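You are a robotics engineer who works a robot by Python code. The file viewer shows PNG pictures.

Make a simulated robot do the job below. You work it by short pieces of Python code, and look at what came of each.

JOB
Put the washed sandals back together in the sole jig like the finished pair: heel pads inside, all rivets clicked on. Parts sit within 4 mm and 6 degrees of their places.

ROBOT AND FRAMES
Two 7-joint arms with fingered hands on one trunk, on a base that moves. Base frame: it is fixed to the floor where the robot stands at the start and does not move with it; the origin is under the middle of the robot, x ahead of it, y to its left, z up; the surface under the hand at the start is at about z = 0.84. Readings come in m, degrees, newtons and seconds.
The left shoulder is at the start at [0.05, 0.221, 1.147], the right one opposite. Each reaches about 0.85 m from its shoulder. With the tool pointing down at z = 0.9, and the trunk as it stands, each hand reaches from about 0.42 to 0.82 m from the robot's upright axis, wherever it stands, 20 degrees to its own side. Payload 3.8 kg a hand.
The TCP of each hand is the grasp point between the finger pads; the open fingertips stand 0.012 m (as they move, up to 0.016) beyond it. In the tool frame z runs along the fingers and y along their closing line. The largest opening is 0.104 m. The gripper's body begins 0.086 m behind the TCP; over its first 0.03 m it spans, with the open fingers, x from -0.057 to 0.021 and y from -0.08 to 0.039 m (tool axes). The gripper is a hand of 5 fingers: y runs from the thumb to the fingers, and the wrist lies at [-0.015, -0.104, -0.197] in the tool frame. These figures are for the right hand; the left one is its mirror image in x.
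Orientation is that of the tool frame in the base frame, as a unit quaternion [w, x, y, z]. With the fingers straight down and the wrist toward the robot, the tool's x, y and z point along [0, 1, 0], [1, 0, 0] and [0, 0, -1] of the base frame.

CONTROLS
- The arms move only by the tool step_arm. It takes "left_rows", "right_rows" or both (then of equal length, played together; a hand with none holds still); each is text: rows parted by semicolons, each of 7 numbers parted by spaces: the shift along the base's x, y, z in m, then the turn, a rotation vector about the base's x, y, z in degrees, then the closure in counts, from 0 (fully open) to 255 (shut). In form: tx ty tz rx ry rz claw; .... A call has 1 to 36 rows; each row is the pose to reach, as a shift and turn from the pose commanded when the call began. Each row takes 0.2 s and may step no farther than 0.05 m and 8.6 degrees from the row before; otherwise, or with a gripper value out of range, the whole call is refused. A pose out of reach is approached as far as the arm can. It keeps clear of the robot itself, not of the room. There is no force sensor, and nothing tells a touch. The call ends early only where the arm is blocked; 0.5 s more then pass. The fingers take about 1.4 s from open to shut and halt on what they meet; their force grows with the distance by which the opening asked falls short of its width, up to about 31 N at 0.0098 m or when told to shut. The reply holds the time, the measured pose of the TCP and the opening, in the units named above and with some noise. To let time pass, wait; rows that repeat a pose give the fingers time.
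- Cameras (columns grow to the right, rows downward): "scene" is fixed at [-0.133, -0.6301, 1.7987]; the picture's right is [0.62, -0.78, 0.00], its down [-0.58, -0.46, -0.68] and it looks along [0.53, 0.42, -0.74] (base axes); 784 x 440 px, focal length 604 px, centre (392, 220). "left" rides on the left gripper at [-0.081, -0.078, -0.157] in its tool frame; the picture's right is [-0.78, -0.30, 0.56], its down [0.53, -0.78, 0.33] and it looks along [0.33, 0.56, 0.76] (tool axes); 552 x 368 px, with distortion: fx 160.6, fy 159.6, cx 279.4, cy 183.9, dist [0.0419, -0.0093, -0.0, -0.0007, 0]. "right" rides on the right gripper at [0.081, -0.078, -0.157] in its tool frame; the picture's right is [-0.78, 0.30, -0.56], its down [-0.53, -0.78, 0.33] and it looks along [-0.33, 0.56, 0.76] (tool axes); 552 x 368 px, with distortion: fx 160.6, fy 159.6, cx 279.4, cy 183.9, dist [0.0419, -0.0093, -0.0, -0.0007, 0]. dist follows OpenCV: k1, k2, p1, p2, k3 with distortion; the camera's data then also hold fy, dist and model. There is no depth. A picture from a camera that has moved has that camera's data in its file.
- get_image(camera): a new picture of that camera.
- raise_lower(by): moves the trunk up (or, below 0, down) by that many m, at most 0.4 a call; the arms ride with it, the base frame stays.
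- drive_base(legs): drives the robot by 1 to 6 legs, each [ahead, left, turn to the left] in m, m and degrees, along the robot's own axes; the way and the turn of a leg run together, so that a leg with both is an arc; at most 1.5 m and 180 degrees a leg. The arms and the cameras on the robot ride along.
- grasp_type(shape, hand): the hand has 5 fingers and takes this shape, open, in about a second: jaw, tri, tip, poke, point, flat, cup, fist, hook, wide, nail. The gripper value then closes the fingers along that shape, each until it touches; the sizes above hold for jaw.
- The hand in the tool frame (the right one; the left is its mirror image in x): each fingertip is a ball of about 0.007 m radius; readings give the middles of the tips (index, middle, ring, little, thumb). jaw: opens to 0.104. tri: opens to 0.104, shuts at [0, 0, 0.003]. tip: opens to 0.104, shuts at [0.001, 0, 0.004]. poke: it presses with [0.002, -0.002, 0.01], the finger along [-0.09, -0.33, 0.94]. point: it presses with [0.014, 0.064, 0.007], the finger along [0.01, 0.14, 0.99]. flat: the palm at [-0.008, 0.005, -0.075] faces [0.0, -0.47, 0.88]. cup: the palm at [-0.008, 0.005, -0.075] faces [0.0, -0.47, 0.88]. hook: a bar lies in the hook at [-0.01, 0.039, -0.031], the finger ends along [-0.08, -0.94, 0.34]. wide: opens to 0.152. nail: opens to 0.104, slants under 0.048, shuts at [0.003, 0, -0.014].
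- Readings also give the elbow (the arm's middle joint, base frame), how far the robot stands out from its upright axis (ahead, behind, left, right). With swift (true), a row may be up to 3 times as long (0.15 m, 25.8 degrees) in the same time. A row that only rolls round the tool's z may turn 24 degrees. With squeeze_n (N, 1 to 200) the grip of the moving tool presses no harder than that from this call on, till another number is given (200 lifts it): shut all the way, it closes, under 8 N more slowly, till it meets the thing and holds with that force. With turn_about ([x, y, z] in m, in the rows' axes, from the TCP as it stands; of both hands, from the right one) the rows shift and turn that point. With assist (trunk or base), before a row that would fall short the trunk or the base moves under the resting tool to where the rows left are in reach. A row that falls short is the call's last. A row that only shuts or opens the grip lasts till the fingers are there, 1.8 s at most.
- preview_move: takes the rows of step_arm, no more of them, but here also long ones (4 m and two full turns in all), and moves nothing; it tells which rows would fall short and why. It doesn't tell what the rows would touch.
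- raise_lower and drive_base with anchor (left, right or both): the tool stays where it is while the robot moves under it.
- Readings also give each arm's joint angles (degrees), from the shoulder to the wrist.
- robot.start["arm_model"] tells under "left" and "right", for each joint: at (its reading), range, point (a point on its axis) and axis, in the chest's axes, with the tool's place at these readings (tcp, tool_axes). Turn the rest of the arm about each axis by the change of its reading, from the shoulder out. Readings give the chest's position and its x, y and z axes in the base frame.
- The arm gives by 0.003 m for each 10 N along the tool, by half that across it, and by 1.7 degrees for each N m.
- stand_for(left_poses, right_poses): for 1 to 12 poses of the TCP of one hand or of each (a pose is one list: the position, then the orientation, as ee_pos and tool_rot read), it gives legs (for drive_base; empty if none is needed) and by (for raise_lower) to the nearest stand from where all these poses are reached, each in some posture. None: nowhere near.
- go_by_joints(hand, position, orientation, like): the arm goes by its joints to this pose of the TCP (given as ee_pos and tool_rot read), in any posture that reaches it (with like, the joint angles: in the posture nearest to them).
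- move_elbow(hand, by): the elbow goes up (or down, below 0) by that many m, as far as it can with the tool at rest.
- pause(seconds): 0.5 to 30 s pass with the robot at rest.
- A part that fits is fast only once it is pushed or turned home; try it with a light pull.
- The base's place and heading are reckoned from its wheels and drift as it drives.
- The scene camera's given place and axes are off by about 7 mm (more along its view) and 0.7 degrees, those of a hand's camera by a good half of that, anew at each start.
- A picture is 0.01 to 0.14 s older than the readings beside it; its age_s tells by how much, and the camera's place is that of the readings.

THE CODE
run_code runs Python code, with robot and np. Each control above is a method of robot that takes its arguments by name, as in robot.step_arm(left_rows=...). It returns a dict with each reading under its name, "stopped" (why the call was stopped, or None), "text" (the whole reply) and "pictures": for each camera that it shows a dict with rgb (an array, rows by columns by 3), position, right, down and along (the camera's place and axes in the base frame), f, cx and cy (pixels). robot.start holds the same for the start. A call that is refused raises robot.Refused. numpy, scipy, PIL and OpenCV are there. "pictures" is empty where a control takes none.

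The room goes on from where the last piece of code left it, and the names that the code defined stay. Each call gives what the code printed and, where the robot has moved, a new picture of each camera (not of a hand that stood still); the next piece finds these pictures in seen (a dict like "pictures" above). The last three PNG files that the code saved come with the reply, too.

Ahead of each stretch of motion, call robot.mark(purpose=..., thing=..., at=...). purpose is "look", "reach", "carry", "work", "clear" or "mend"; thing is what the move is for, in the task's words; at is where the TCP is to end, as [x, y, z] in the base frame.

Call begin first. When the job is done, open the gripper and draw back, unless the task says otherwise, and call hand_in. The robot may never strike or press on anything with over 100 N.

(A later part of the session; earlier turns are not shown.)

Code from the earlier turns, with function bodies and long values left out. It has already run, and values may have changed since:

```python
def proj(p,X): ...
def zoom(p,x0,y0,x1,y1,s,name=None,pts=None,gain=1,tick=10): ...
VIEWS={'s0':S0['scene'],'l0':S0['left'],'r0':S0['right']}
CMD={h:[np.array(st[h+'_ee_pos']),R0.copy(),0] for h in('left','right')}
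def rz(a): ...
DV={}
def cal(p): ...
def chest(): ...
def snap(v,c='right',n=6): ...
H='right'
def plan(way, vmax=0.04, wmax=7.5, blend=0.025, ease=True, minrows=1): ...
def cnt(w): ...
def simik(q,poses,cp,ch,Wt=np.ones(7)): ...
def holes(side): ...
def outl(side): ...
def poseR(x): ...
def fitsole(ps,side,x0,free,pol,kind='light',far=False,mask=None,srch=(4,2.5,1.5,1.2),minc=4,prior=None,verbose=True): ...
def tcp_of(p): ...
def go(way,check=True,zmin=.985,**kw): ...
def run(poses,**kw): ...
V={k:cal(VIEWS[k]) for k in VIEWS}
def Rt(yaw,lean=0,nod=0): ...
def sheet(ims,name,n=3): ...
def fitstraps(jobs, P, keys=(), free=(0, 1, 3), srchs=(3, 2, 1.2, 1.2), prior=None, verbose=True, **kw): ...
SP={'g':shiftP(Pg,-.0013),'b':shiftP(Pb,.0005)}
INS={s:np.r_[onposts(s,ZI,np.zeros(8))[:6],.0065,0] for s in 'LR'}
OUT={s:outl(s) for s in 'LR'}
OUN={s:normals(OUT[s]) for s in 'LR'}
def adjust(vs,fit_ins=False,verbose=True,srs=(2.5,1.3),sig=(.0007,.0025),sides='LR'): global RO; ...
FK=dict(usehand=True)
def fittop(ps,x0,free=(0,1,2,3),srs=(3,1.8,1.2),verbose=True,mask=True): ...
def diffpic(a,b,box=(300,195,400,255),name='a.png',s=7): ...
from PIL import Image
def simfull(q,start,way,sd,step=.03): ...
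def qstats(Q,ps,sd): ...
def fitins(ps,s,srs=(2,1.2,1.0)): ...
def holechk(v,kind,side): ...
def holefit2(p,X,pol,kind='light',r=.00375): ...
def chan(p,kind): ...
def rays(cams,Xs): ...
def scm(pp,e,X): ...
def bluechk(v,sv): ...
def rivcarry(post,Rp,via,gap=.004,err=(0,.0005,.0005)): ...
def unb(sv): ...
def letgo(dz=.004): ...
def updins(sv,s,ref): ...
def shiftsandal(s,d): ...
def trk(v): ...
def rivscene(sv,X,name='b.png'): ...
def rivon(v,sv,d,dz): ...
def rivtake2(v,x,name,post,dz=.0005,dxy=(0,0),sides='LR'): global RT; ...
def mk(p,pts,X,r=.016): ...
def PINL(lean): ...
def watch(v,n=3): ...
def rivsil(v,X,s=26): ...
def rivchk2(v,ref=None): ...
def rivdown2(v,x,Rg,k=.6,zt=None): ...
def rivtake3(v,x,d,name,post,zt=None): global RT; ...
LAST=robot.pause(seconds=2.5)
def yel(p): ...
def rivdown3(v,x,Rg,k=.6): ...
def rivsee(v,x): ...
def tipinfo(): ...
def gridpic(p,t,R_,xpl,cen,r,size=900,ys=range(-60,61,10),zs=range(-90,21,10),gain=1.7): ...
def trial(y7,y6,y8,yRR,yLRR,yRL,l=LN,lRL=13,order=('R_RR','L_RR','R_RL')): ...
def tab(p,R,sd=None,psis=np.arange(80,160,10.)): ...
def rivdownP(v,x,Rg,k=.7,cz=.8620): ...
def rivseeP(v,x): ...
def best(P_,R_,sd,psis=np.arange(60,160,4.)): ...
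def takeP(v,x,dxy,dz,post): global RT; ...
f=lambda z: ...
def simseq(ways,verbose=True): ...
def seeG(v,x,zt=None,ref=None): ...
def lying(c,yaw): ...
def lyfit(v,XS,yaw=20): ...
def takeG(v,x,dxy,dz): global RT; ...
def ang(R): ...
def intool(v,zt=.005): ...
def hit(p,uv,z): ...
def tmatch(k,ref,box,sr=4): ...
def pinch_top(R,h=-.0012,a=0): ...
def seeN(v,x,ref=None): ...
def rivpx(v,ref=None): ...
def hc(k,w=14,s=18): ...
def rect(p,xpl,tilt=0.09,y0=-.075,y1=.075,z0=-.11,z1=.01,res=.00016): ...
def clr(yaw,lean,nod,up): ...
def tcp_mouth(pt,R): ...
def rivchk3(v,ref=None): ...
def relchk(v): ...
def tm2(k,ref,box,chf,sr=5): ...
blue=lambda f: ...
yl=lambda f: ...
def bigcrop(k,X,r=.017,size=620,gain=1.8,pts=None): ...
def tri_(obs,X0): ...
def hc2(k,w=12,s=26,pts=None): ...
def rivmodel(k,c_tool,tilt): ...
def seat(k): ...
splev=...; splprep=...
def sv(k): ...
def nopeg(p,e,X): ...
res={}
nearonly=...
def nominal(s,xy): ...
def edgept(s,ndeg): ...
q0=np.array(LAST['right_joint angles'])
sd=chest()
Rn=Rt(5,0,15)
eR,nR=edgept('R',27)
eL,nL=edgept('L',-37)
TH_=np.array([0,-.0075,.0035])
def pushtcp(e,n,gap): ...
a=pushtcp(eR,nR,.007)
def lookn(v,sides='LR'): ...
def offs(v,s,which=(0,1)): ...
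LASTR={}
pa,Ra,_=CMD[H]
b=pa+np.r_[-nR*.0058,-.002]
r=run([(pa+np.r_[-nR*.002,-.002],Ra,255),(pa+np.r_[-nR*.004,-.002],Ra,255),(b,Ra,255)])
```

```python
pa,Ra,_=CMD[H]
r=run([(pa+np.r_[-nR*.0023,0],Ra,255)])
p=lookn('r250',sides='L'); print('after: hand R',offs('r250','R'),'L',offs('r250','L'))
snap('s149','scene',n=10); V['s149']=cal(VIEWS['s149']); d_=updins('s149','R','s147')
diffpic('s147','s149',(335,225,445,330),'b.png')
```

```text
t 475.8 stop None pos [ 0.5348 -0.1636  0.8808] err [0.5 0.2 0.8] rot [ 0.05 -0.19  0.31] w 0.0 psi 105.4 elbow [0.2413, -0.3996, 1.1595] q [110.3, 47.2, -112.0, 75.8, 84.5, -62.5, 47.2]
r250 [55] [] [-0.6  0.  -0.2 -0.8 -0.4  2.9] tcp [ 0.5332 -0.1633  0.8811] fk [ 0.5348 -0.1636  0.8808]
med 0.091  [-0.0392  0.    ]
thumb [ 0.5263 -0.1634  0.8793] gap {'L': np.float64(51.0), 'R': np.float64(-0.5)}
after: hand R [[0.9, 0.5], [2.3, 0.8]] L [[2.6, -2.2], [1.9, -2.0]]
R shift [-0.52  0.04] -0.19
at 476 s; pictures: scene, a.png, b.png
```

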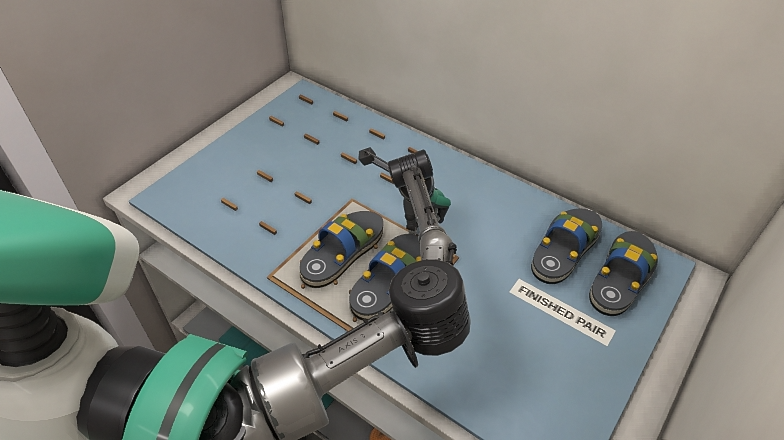

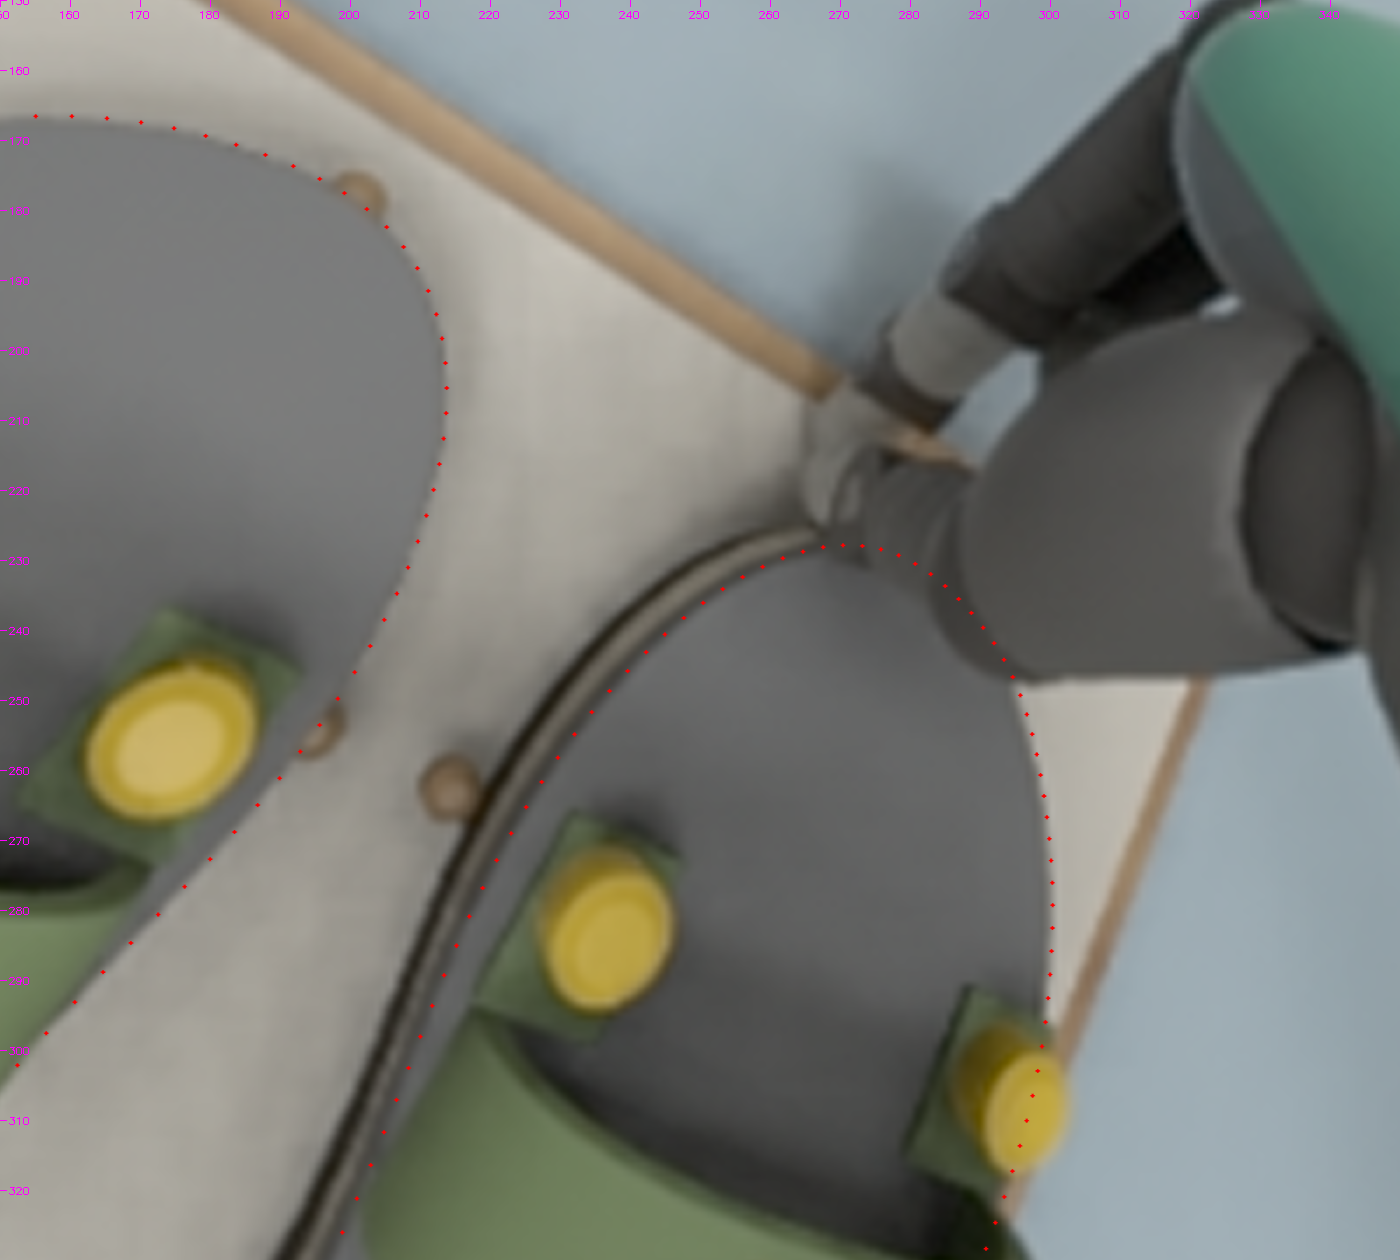

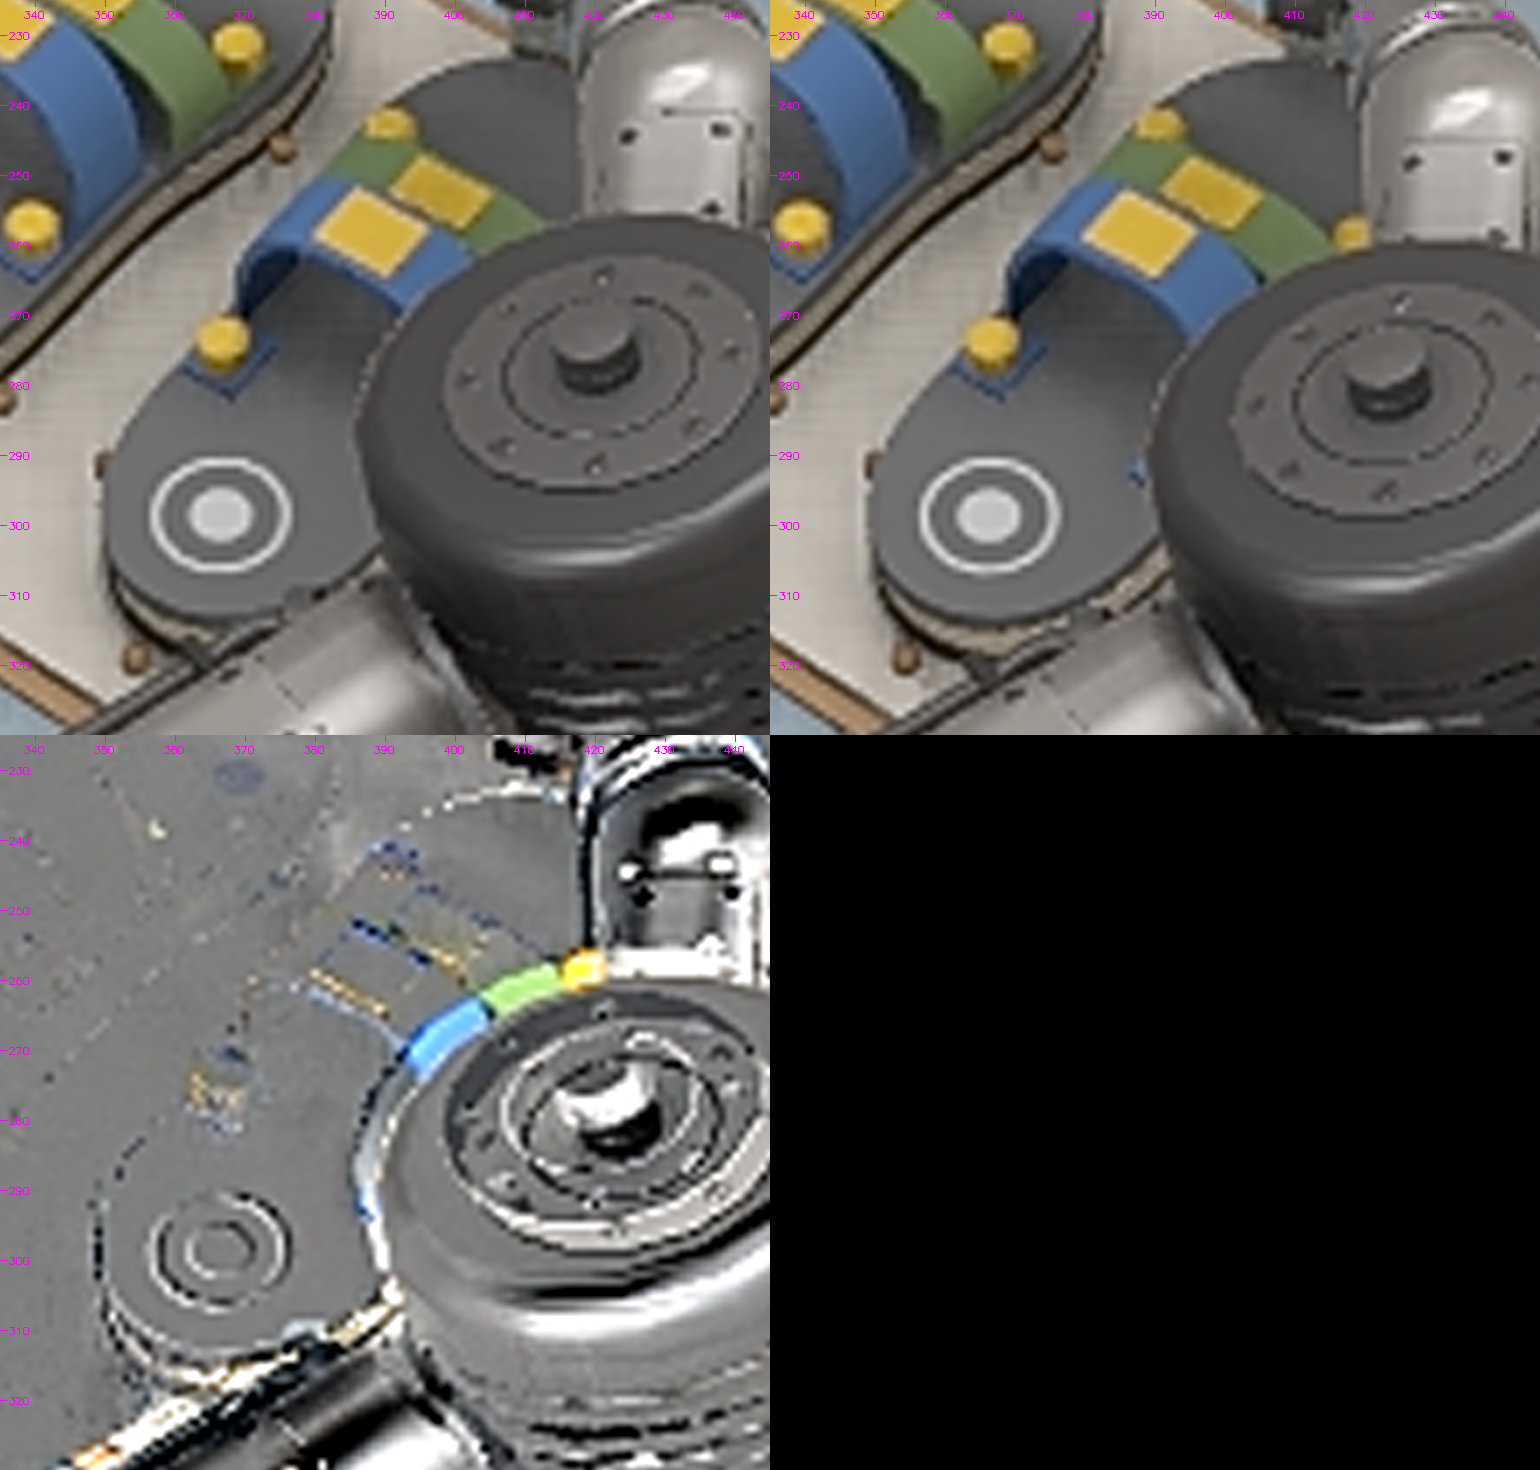

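```python
pa,Ra,_=CMD[H]; b=pa+np.r_[-nR*.0017,0]
r=run([(b,Ra,255)])
c=pushtcp(eL,nL,.003); c[2]=b[2]
robot.mark(purpose='mend',thing='left sandal',at=np.round(c-np.r_[nL*.006,0],3).tolist())
r=run([(b+[.002,.008,0],Ra,255),(c+[.003,-.022,0],Ra,255),(c+[.002,-.004,0],Ra,255),(c,Ra,255)])
snap('s150','scene',n=10); V['s150']=cal(VIEWS['s150']); d_=updins('s150','R','s147'); shiftsandal('R',d_)
p=lookn('r251',sides='L'); print('hand R',offs('r251','R'),'L',offs('r251','L'))
```

```text
t 476.2 stop None pos [ 0.5318 -0.1646  0.8814] err [-1.  -0.   1.4] rot [ 0.05 -0.19  0.31] w 0.0 psi 105.4 elbow [0.2414, -0.4003, 1.159] q [110.3, 47.5, -112.1, 76.1, 84.4, -62.5, 47.2]
t 477.6 stop None pos [ 0.5295 -0.1075  0.8811] err [-1.  -2.1  1.1] rot [-0.04  0.04  0.32] w 0.0 psi 107.2 elbow [0.2548, -0.3585, 1.1613] q [109.7, 38.6, -112.1, 71.5, 85.5, -63.3, 51.4]
R shift [-2.61  0.13] -0.15
r251 [32] ['pL_FL'] [-0.4 -0.1 -0.8 -0.1 -2.8  0.7] tcp [ 0.5289 -0.1059  0.881 ] fk [ 0.5295 -0.1075  0.8811]
med 0.088  [-0.0392  0.    ]
thumb [ 0.522  -0.106   0.8792] gap {'L': np.float64(2.6), 'R': np.float64(42.5)}
hand R [[-0.4, -0.7], [0.5, -0.3]] L [[1.9, -2.4], [1.5, -2.4]]
at 478 s; pictures: scene, right, a.png
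```

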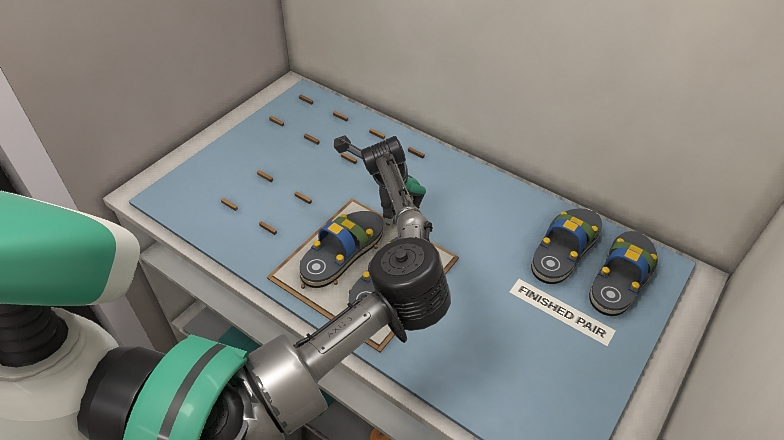

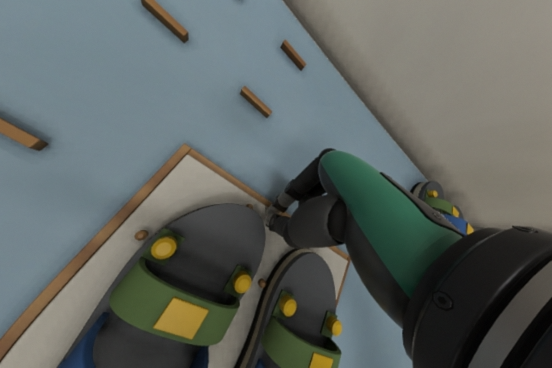

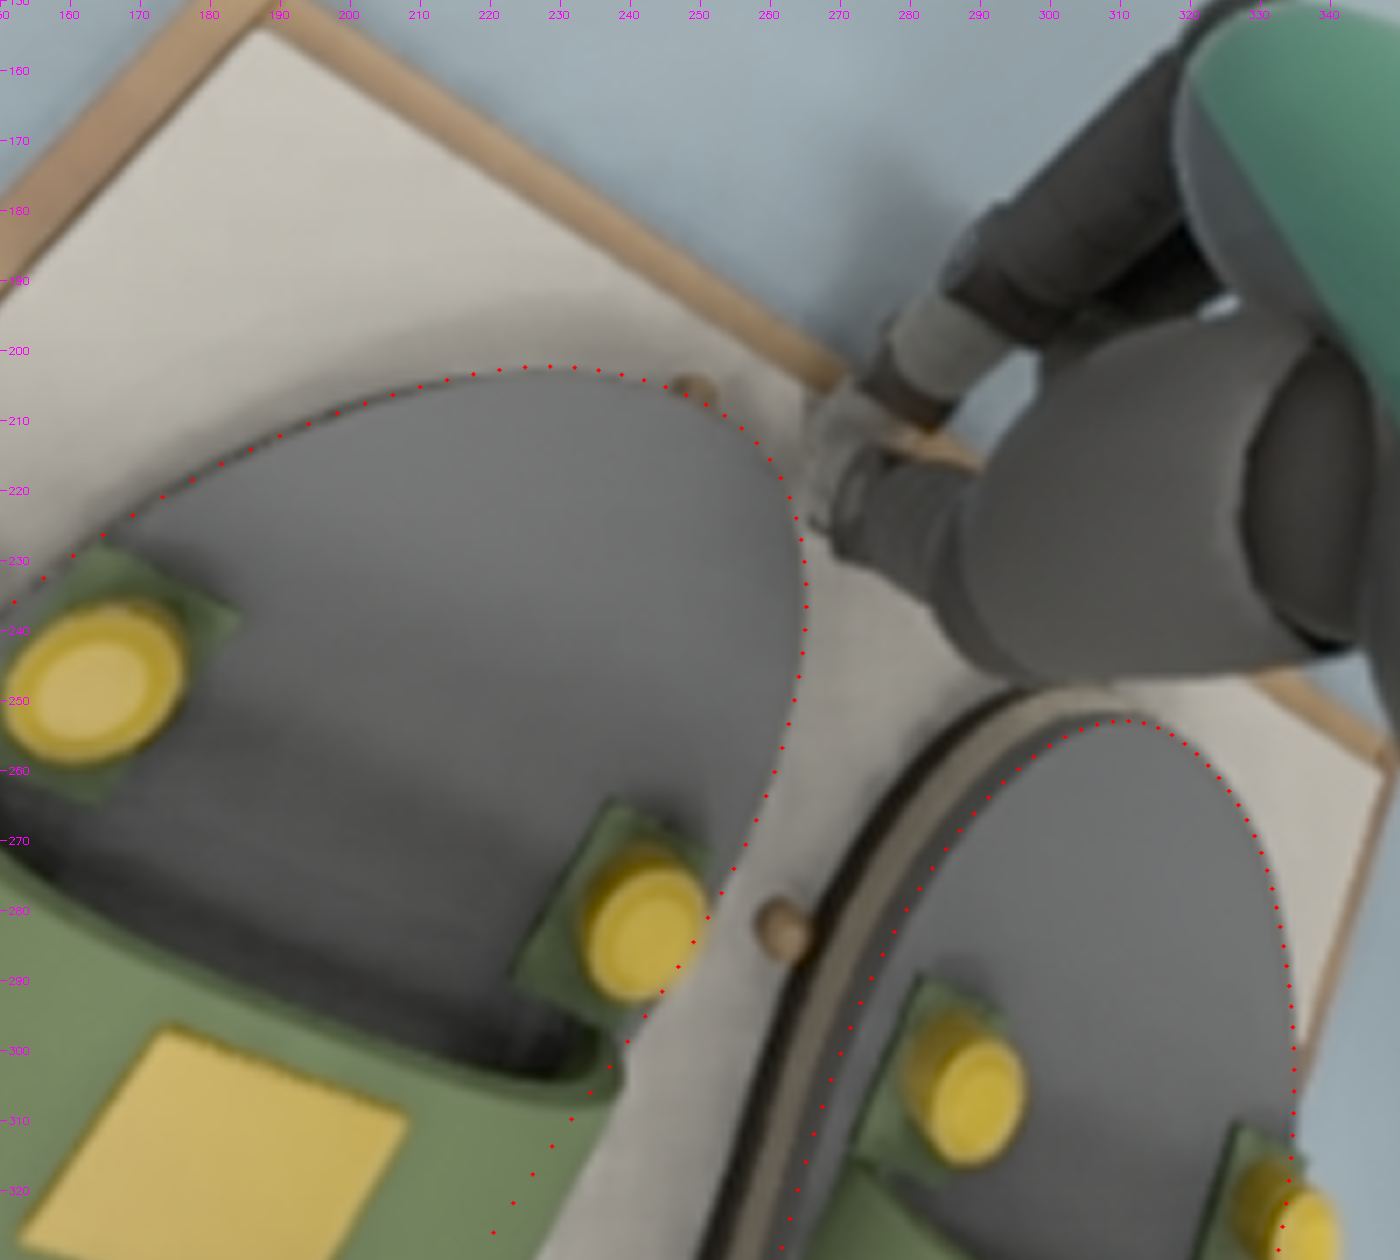

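```python
pa,Ra,_=CMD[H]
r=run([(pa+np.r_[-nL*k,0],Ra,255) for k in(.0025,.0045,.0062)])
snap('s151','scene',n=10); V['s151']=cal(VIEWS['s151']); d_=updins('s151','L','s150')
p=lookn('r252',sides='R'); print('hand R',offs('r252','R'),'L',offs('r252','L')); print('scene L',offs('s151','L',(2,3)))
xi=fitins([V['s151']],'L')[0]; c=outl('L').mean(0); print('insole L off',((rz(xi[3])[:2,:2]@c+xi[:2]-nominal('L',c))*1e3).round(1),np.degrees(xi[3]-res['L'][3]).round(2))
```

```text
t 478.7 stop None pos [ 0.525  -0.1039  0.8809] err [-0.5 -2.2  0.9] rot [-0.04  0.04  0.32] w 0.0 psi 107.1 elbow [0.2533, -0.3584, 1.1604] q [110.0, 38.9, -112.1, 73.0, 85.0, -63.6, 52.7]
L shift [-1.28  0.12] 0.42
r252 [15] ['pL_T', 'pL_FL', 'pR_FL'] [-0.7 -0.  -0.2  0.1  0.  -3.8] tcp [ 0.5236 -0.102   0.8805] fk [ 0.525  -0.1039  0.8809]
med 0.152  [-0.0392  0.    ]
thumb [ 0.5172 -0.1036  0.8797] gap {'L': np.float64(-2.6), 'R': np.float64(42.7)}
hand R [[-0.3, 0.9], [0.8, 1.2]] L [[1.9, -1.9], [1.5, -1.2]]
scene L [[2.3, -2.6], [1.6, -1.3]]
insole L off [ 2.3 -1.8] -0.23
at 479 s; pictures: scene, right, a.png
```

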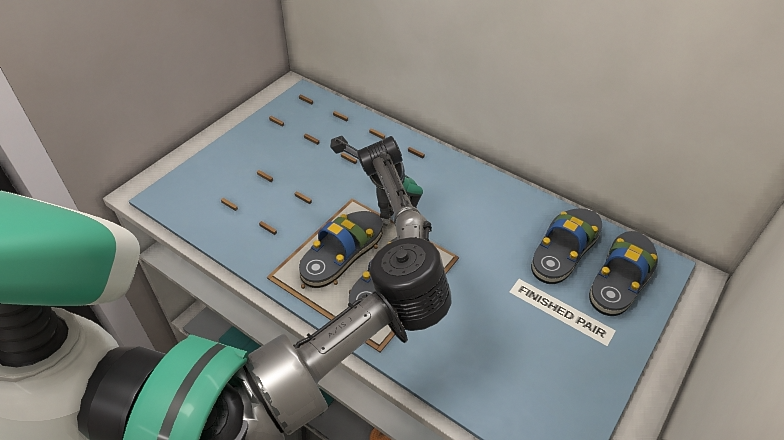

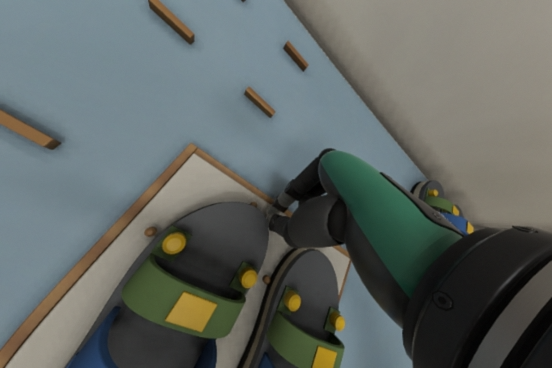

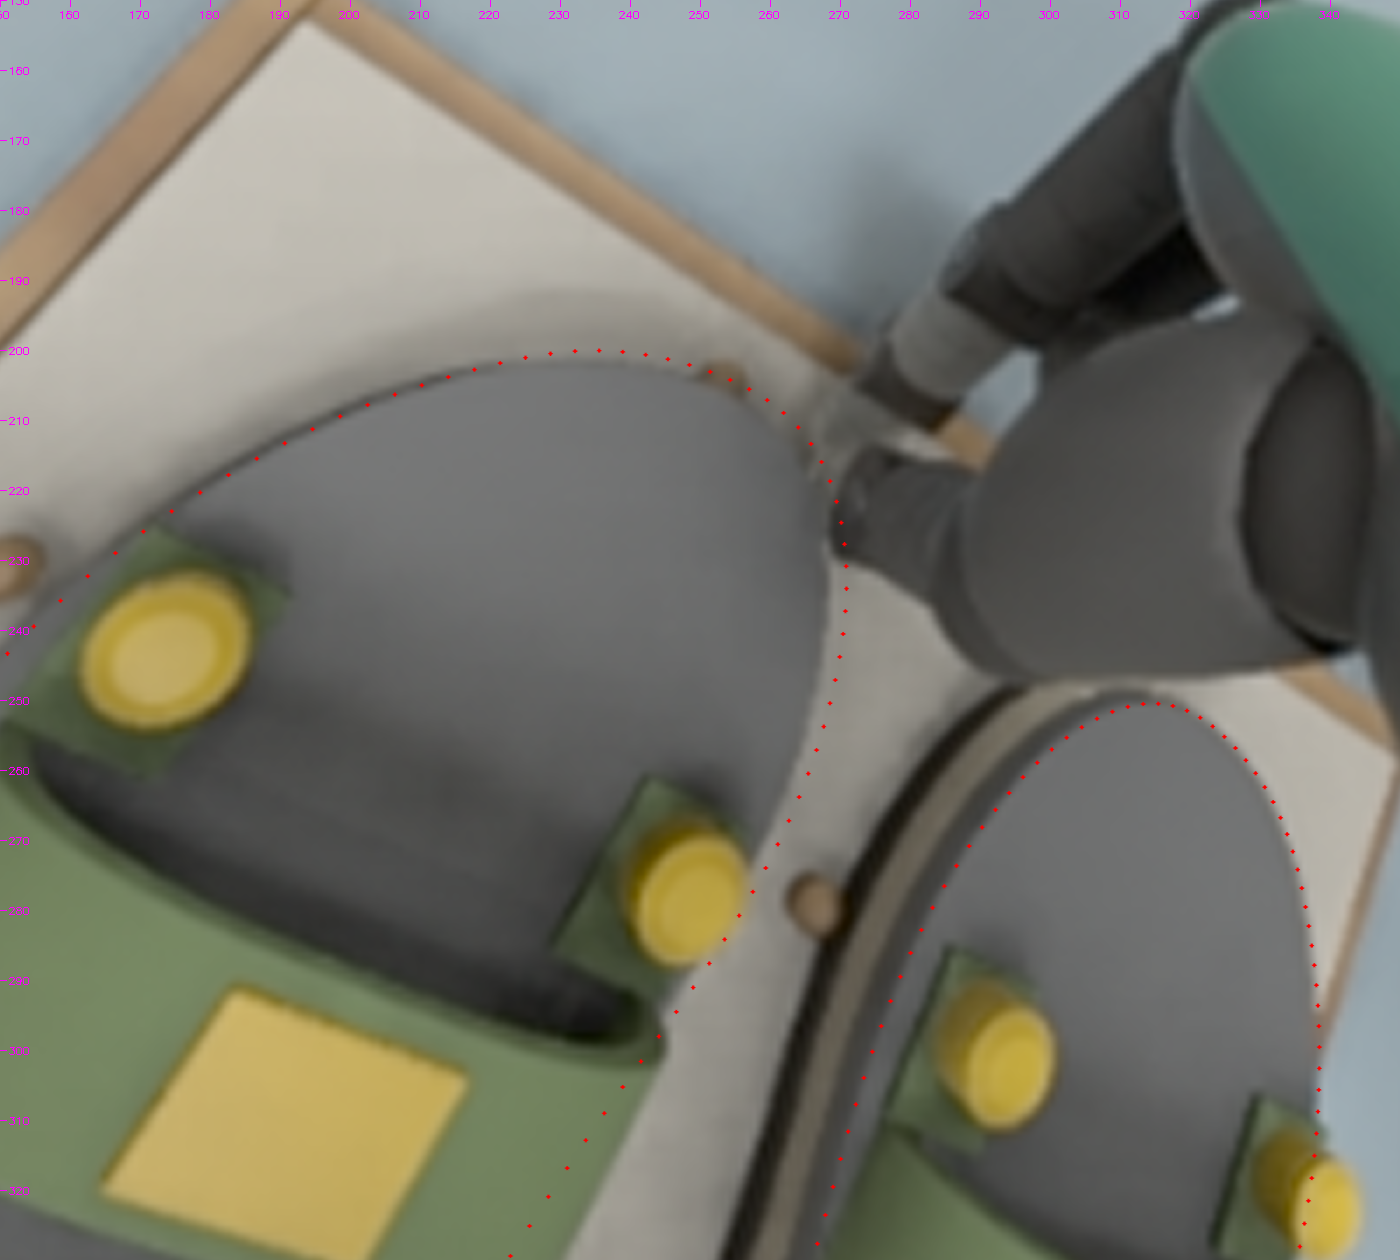

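```python
pa,Ra,_=CMD[H]
r=run([(pa+np.r_[-nL*.0023,0],Ra,255)])
snap('s152','scene',n=10); V['s152']=cal(VIEWS['s152']); d_=updins('s152','L','s150')
snap('r253',n=12); DV.pop('r253',None); adjust(['r253'],srs=(3,1.5,1.2),sides='R'); print('hand R',offs('r253','R'),'L',offs('r253','L')); print('scene L',offs('s152','L',(2,3)),'was',offs('s150','L',(2,3)))
xi=fitins([V['s152']],'L',srs=(3,2,1.2,1))[0]; print('insole L off',((rz(xi[3])[:2,:2]@c+xi[:2]-nominal('L',c))*1e3).round(1),np.degrees(xi[3]-res['L'][3]).round(2))
diffpic('s150','s152',(290,200,400,295),'b.png')
```

```text
t 479.2 stop None pos [ 0.523  -0.1005  0.881 ] err [-0.7 -0.2  1. ] rot [-0.04  0.04  0.32] w 0.0 psi 107.1 elbow [0.2534, -0.3583, 1.1638] q [110.0, 38.7, -112.0, 73.1, 84.9, -63.7, 53.0]
L shift [-2.2   0.28] 0.91
r253 [16] ['pL_T', 'pL_FL', 'pR_FL'] [-0.8 -0.9 -0.5  0.7  0.4 -3.4] tcp [ 0.5225 -0.1001  0.8805] fk [ 0.523  -0.1005  0.881 ]
med 0.125  [-0.0392  0.    ]
hand R [[-0.5, 0.6], [0.4, 1.0]] L [[0.5, -0.8], [0.7, -0.2]]
scene L [[0.9, -1.2], [0.8, -1.1]] was [[1.8, -1.7], [1.5, -1.4]]
insole L off [ 1.3 -1.3] 0.27
at 479 s; pictures: scene, b.png
```

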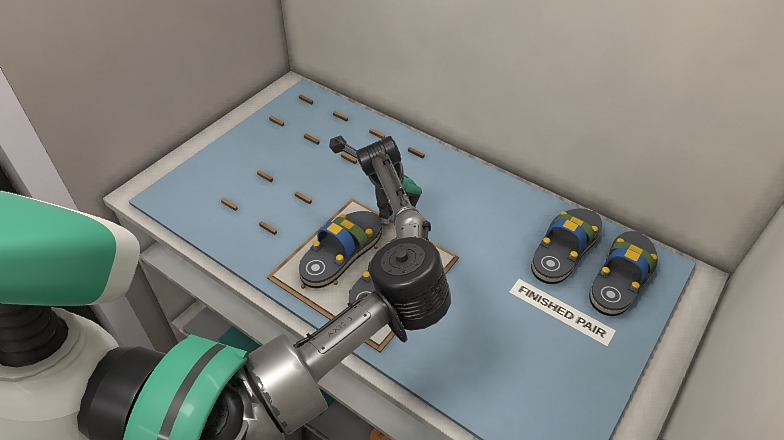

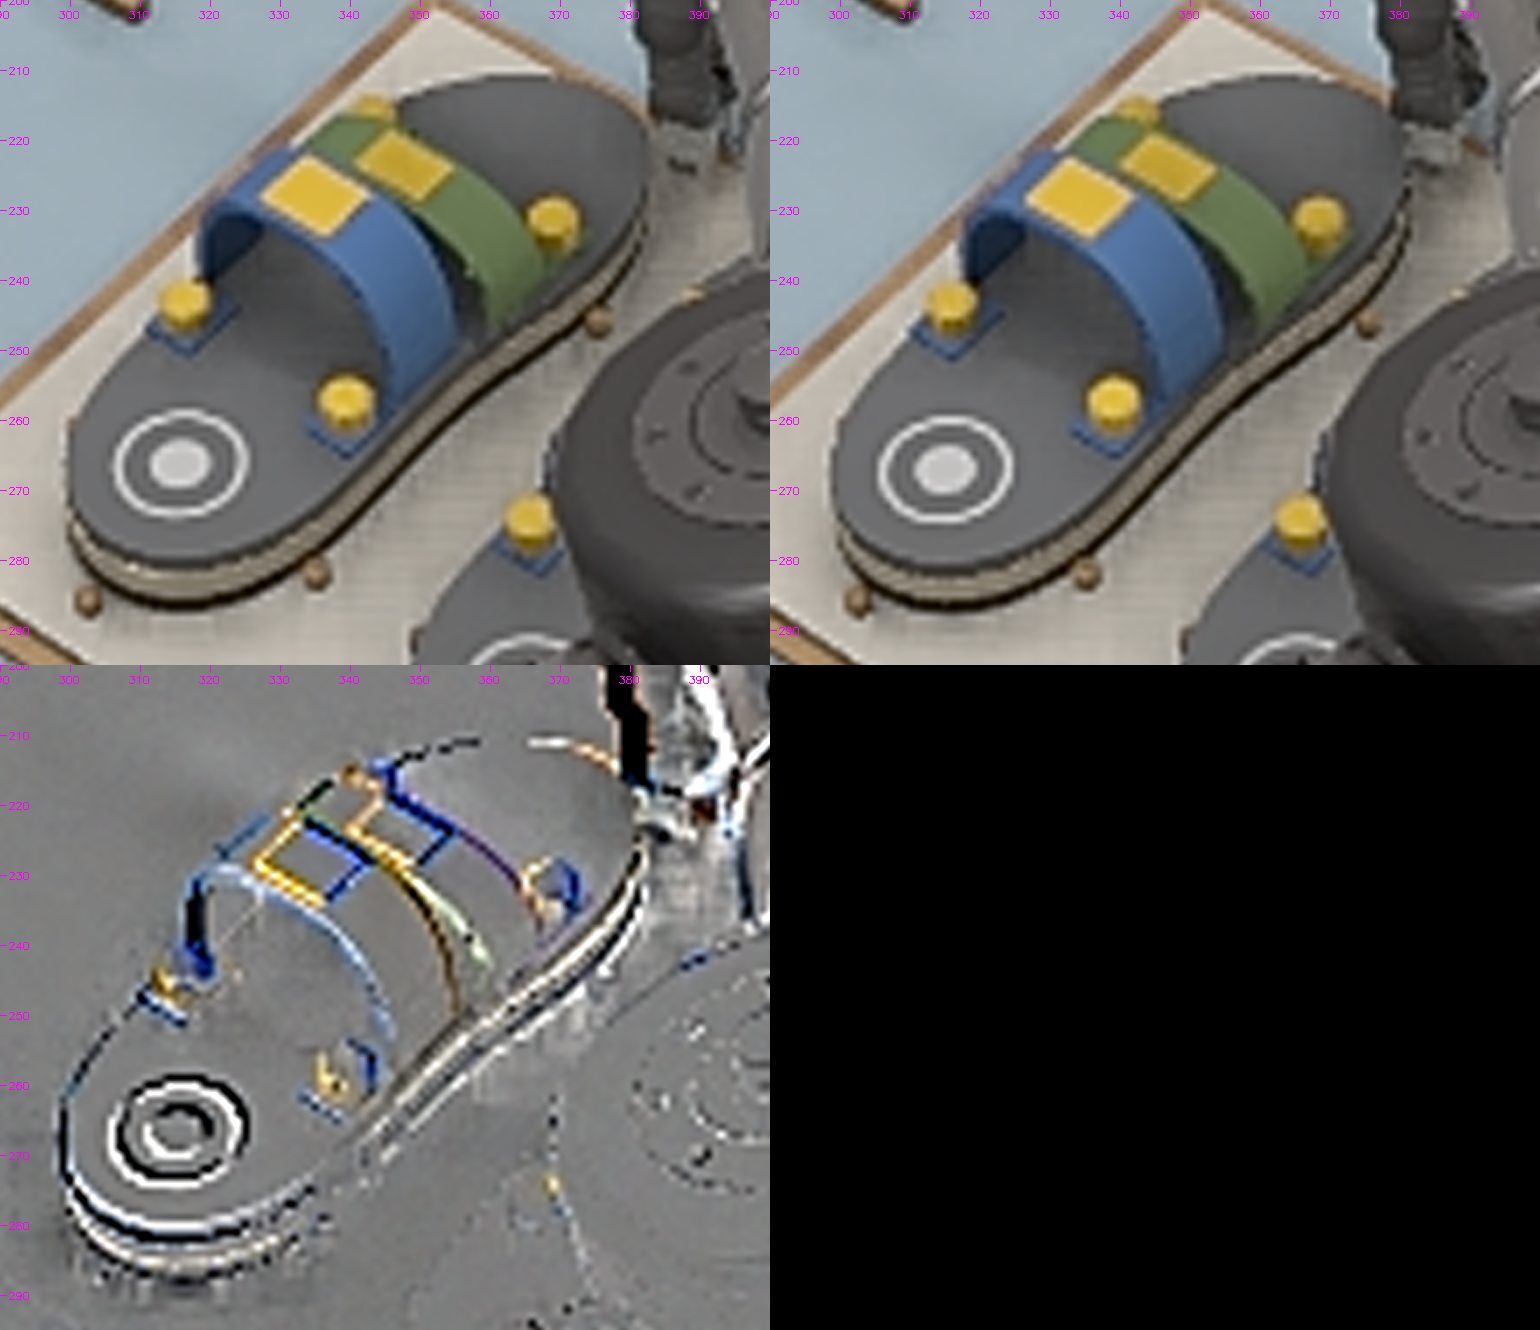

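```python
pa,Ra,_=CMD[H]; end=[.40,-.50,.99]
robot.mark(purpose='clear',thing='sandals',at=end)
way=[(pa+np.r_[nL*.01,.004],Ra,255),(pa+[.018,-.018,.055],Ra,255),([.51,-.25,.98],Rt(8,0,10),cnt(.04)),(end,Rt(15,0,0),0)]
ps=plan(way,vmax=.04); ps=[(pa+np.r_[nL*.004,.0005],Ra,255)]+ps+[ps[-1]]
Q=simik(np.array(LAST['right_joint angles']),ps,*chest()); print(qstats(Q,ps,chest())); print(np.round([p_[0] for p_ in ps[:5]],4))
r=run(ps,squeeze_n=200); tipinfo()
snap('s153','scene',n=16); V['s153']=cal(VIEWS['s153'])
for s in 'LR':
    xf=res[s]; x1=np.r_[xf[:2]+[.0005,-.0005],xf[2],xf[3],0,0,0,0]
    xo=fitsole([sv('s153')],s,x1,(0,1,3),pol=1,mask=nearonly,srch=(2,1.5,1.2),minc=20,verbose=False); c=outl(s).mean(0)
    xi=fitins([V['s153']],s,srs=(3,2,1.2,1))[0]
    for nm,xx in(('outsole',xo),('insole',xi)): print(s,nm,((rz(xx[3])[:2,:2]@c+xx[:2]-nominal(s,c))*1e3).round(1),np.degrees(xx[3]-xf[3]).round(2))
    print(s,'rivets',offs('s153',s,(1,2,3)))
    Hh=np.array(holes(s))[:,:2]
    for kind,hh in(('g',Hh[:2]),('b',Hh[2:])):
        n=nominal(s,hh.mean(0)); l=hh[0]-hh[1]; yaw=res[s][3]+np.arctan2(-l[0],l[1])
        a,_=fitstraps([([V['s153']],np.r_[n,.8865,yaw,0,0])],SP[kind],free=(0,1,3),srchs=(2.5,1.5,1.2),verbose=False,**FK); print(s,'strap',kind,((a[0][:2]-n)*1e3).round(1),np.degrees(a[0][3]-yaw).round(1))
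sheet([zoom(V['s153'],260,190,470,360,4.5,None,gain=1.3),zoom(V['s153'],490,180,700,350,4.5,None,gain=1.3)],'a.png',2)
```

```text
{'m': np.float64(32.32620036553283), 'j': np.int64(2), 'ez': np.float64(1.0681163068937303), 'ew': np.float64(0.14741670865588685), 'ww': np.float64(0.1770155286951547), 'dmax': np.float64(0.5434618287006514), 'dmin': np.float64(0.4137559024845264), 'q': array([ 134.,  115., -103.,  107.,   83.,  -75.,   -2.])}
[[ 0.5269 -0.1027  0.8805]
 [ 0.5319 -0.1073  0.8926]
 [ 0.5383 -0.1193  0.9239]
 [ 0.5354 -0.1444  0.9439]
 [ 0.5272 -0.1784  0.9555]]
t 482.9 stop None pos [ 0.4001 -0.5016  0.9929] err [ 0.1 -1.6  2.9] rot [-0.02  0.16  0.21] w 0.0961 psi 68.1 elbow [0.0012, -0.5794, 1.0705] q [132.5, 114.7, -101.3, 106.3, 83.8, -75.3, -2.7]
w 96.1 gap 100.4 [[0.5, 56.3, 3.1], [0.7, -58.1, 1.7]]
L outsole [ 0.9 -0.3] 0.17
L insole [ 0.8 -1. ] 0.5
L rivets [[0.8, -0.6], [0.6, -1.0], [0.5, -1.0]]
L strap g [-1.3 -0.9] -0.5
L strap b [-0.4 -1.6] 0.7
R outsole [ 1.  -0.7] 0.61
R insole [-0.   0.1] 0.53
R rivets [[1.2, -0.0], [-0.3, -1.4], [0.9, -1.5]]
R strap g [-1.1 -1.2] -0.2
R strap b [ 0.7 -2.5] 1.6
at 486 s; pictures: scene, right, a.png
```

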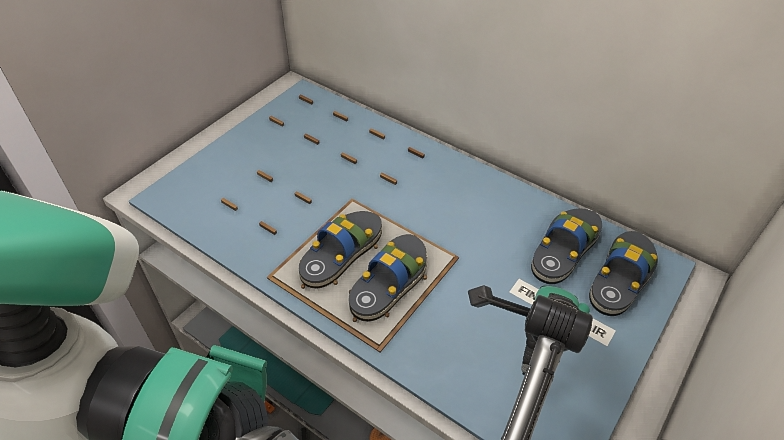

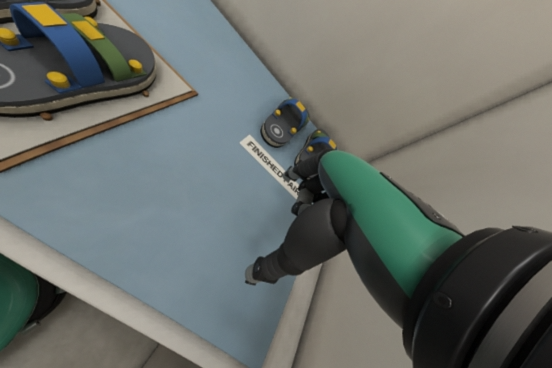

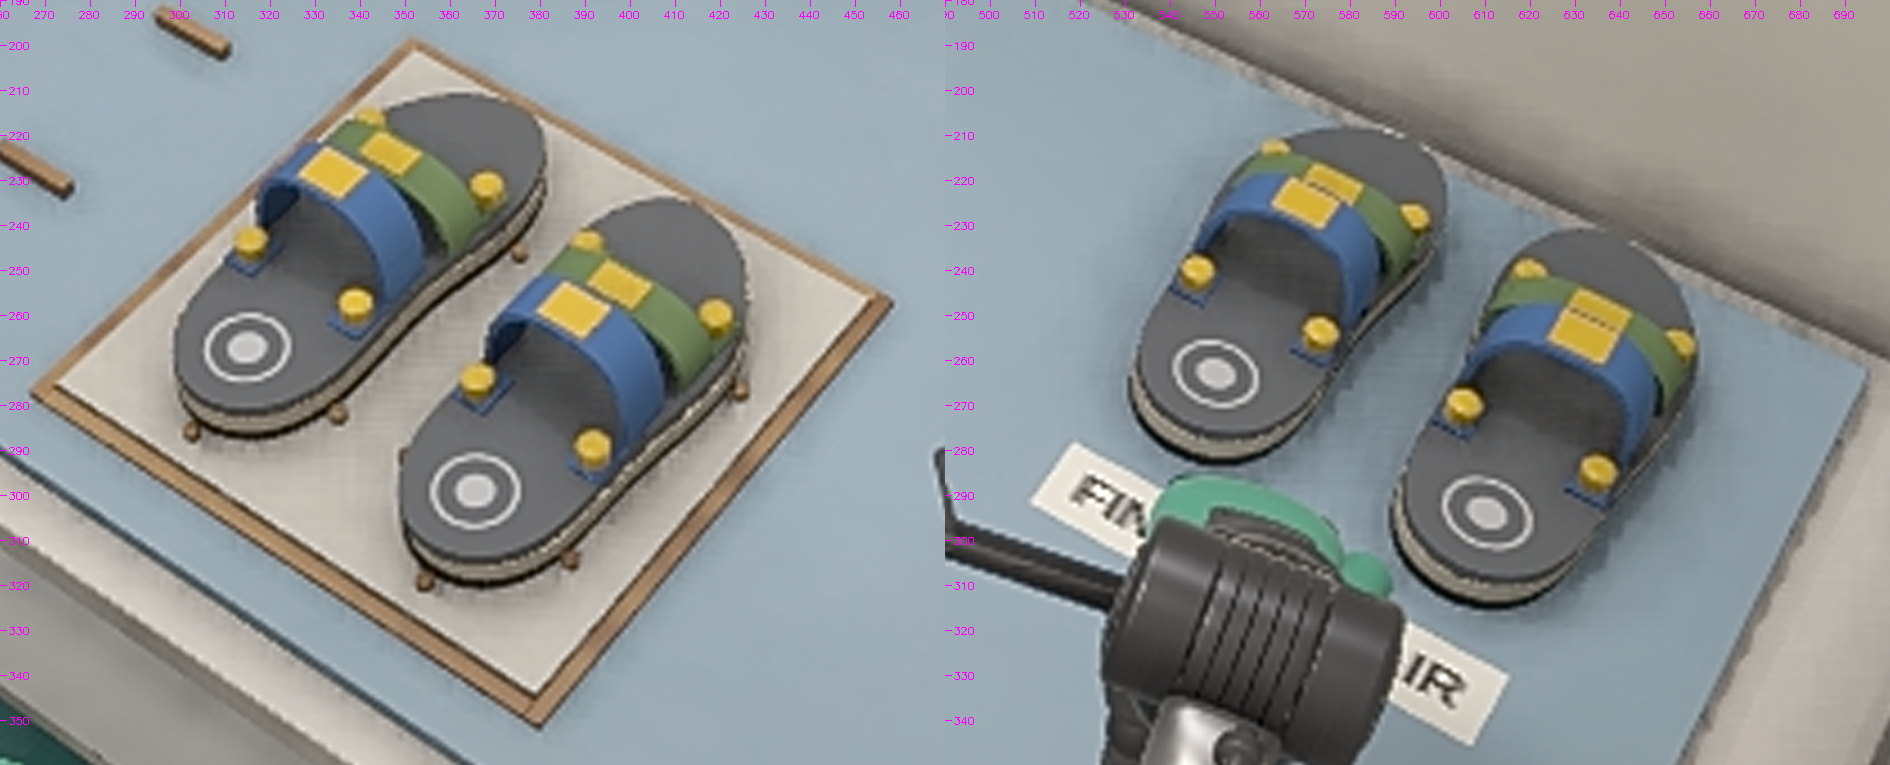

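```python
for nm,c,ks in [('L_FL',[.4602,-.0387],['r246','r243','r248','r249','r251']),('L_FR',[.4628,-.1054],['r246','r243','r248','r249','r251']),('L_RL',[.3747,-.0443],['r246','s146']),('L_RR',[.3768,-.1034],['r246','s146']),
               ('R_FL',[.4647,-.1588],['r246','r243','r248','r249']),('R_FR',[.4696,-.2257],['r246','r243','r248','r247']),('R_RL',[.3796,-.1693],['r246','r247','s146']),('R_RR',[.3834,-.2285],['r246','r247','s146'])]:
    print(nm,end=' '); fittop([V[k] for k in ks],np.r_[c,.897,.007],free=(0,1,2))
r=robot.get_image(camera='scene'); print(r['right_grip_width'],r['left_grip_width'],r['right_ee_pos'])
```

```text
L_FL top [ 0.4602 -0.0388  0.8975  0.007 ] [28, 25, 28, 28, 28] med 0.32
L_FR top [ 0.4628 -0.1054  0.8976  0.007 ] [28, 28, 28, 28, 28] med 0.11
L_RL top [ 0.3745 -0.044   0.8956  0.007 ] [16, 28] med 0.11
L_RR top [ 0.3768 -0.1034  0.8965  0.007 ] [28, 28] med 0.07
R_FL top [ 0.4648 -0.1587  0.8975  0.007 ] [28, 28, 28, 28] med 0.09
R_FR top [ 0.4695 -0.2255  0.8975  0.007 ] [28, 28, 28, 28] med 0.17
R_RL top [ 0.3796 -0.1693  0.8973  0.007 ] [26, 22, 28] med 0.18
R_RR top [ 0.3834 -0.2285  0.8973  0.007 ] [28, 28, 26] med 0.16
Traceback (most recent call last):
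  File "code420", line 4, in <module>
    r=robot.get_image(camera='scene'); print(r['right_grip_width'],r['left_grip_width'],r['right_ee_pos'])
                                             ~^^^^^^^^^^^^^^^^^^^^
KeyError: 'right_grip_width'
at 488 s; pictures: none, as the robot has not moved
```

Request:
hand_in()

```text
Handed in.
```

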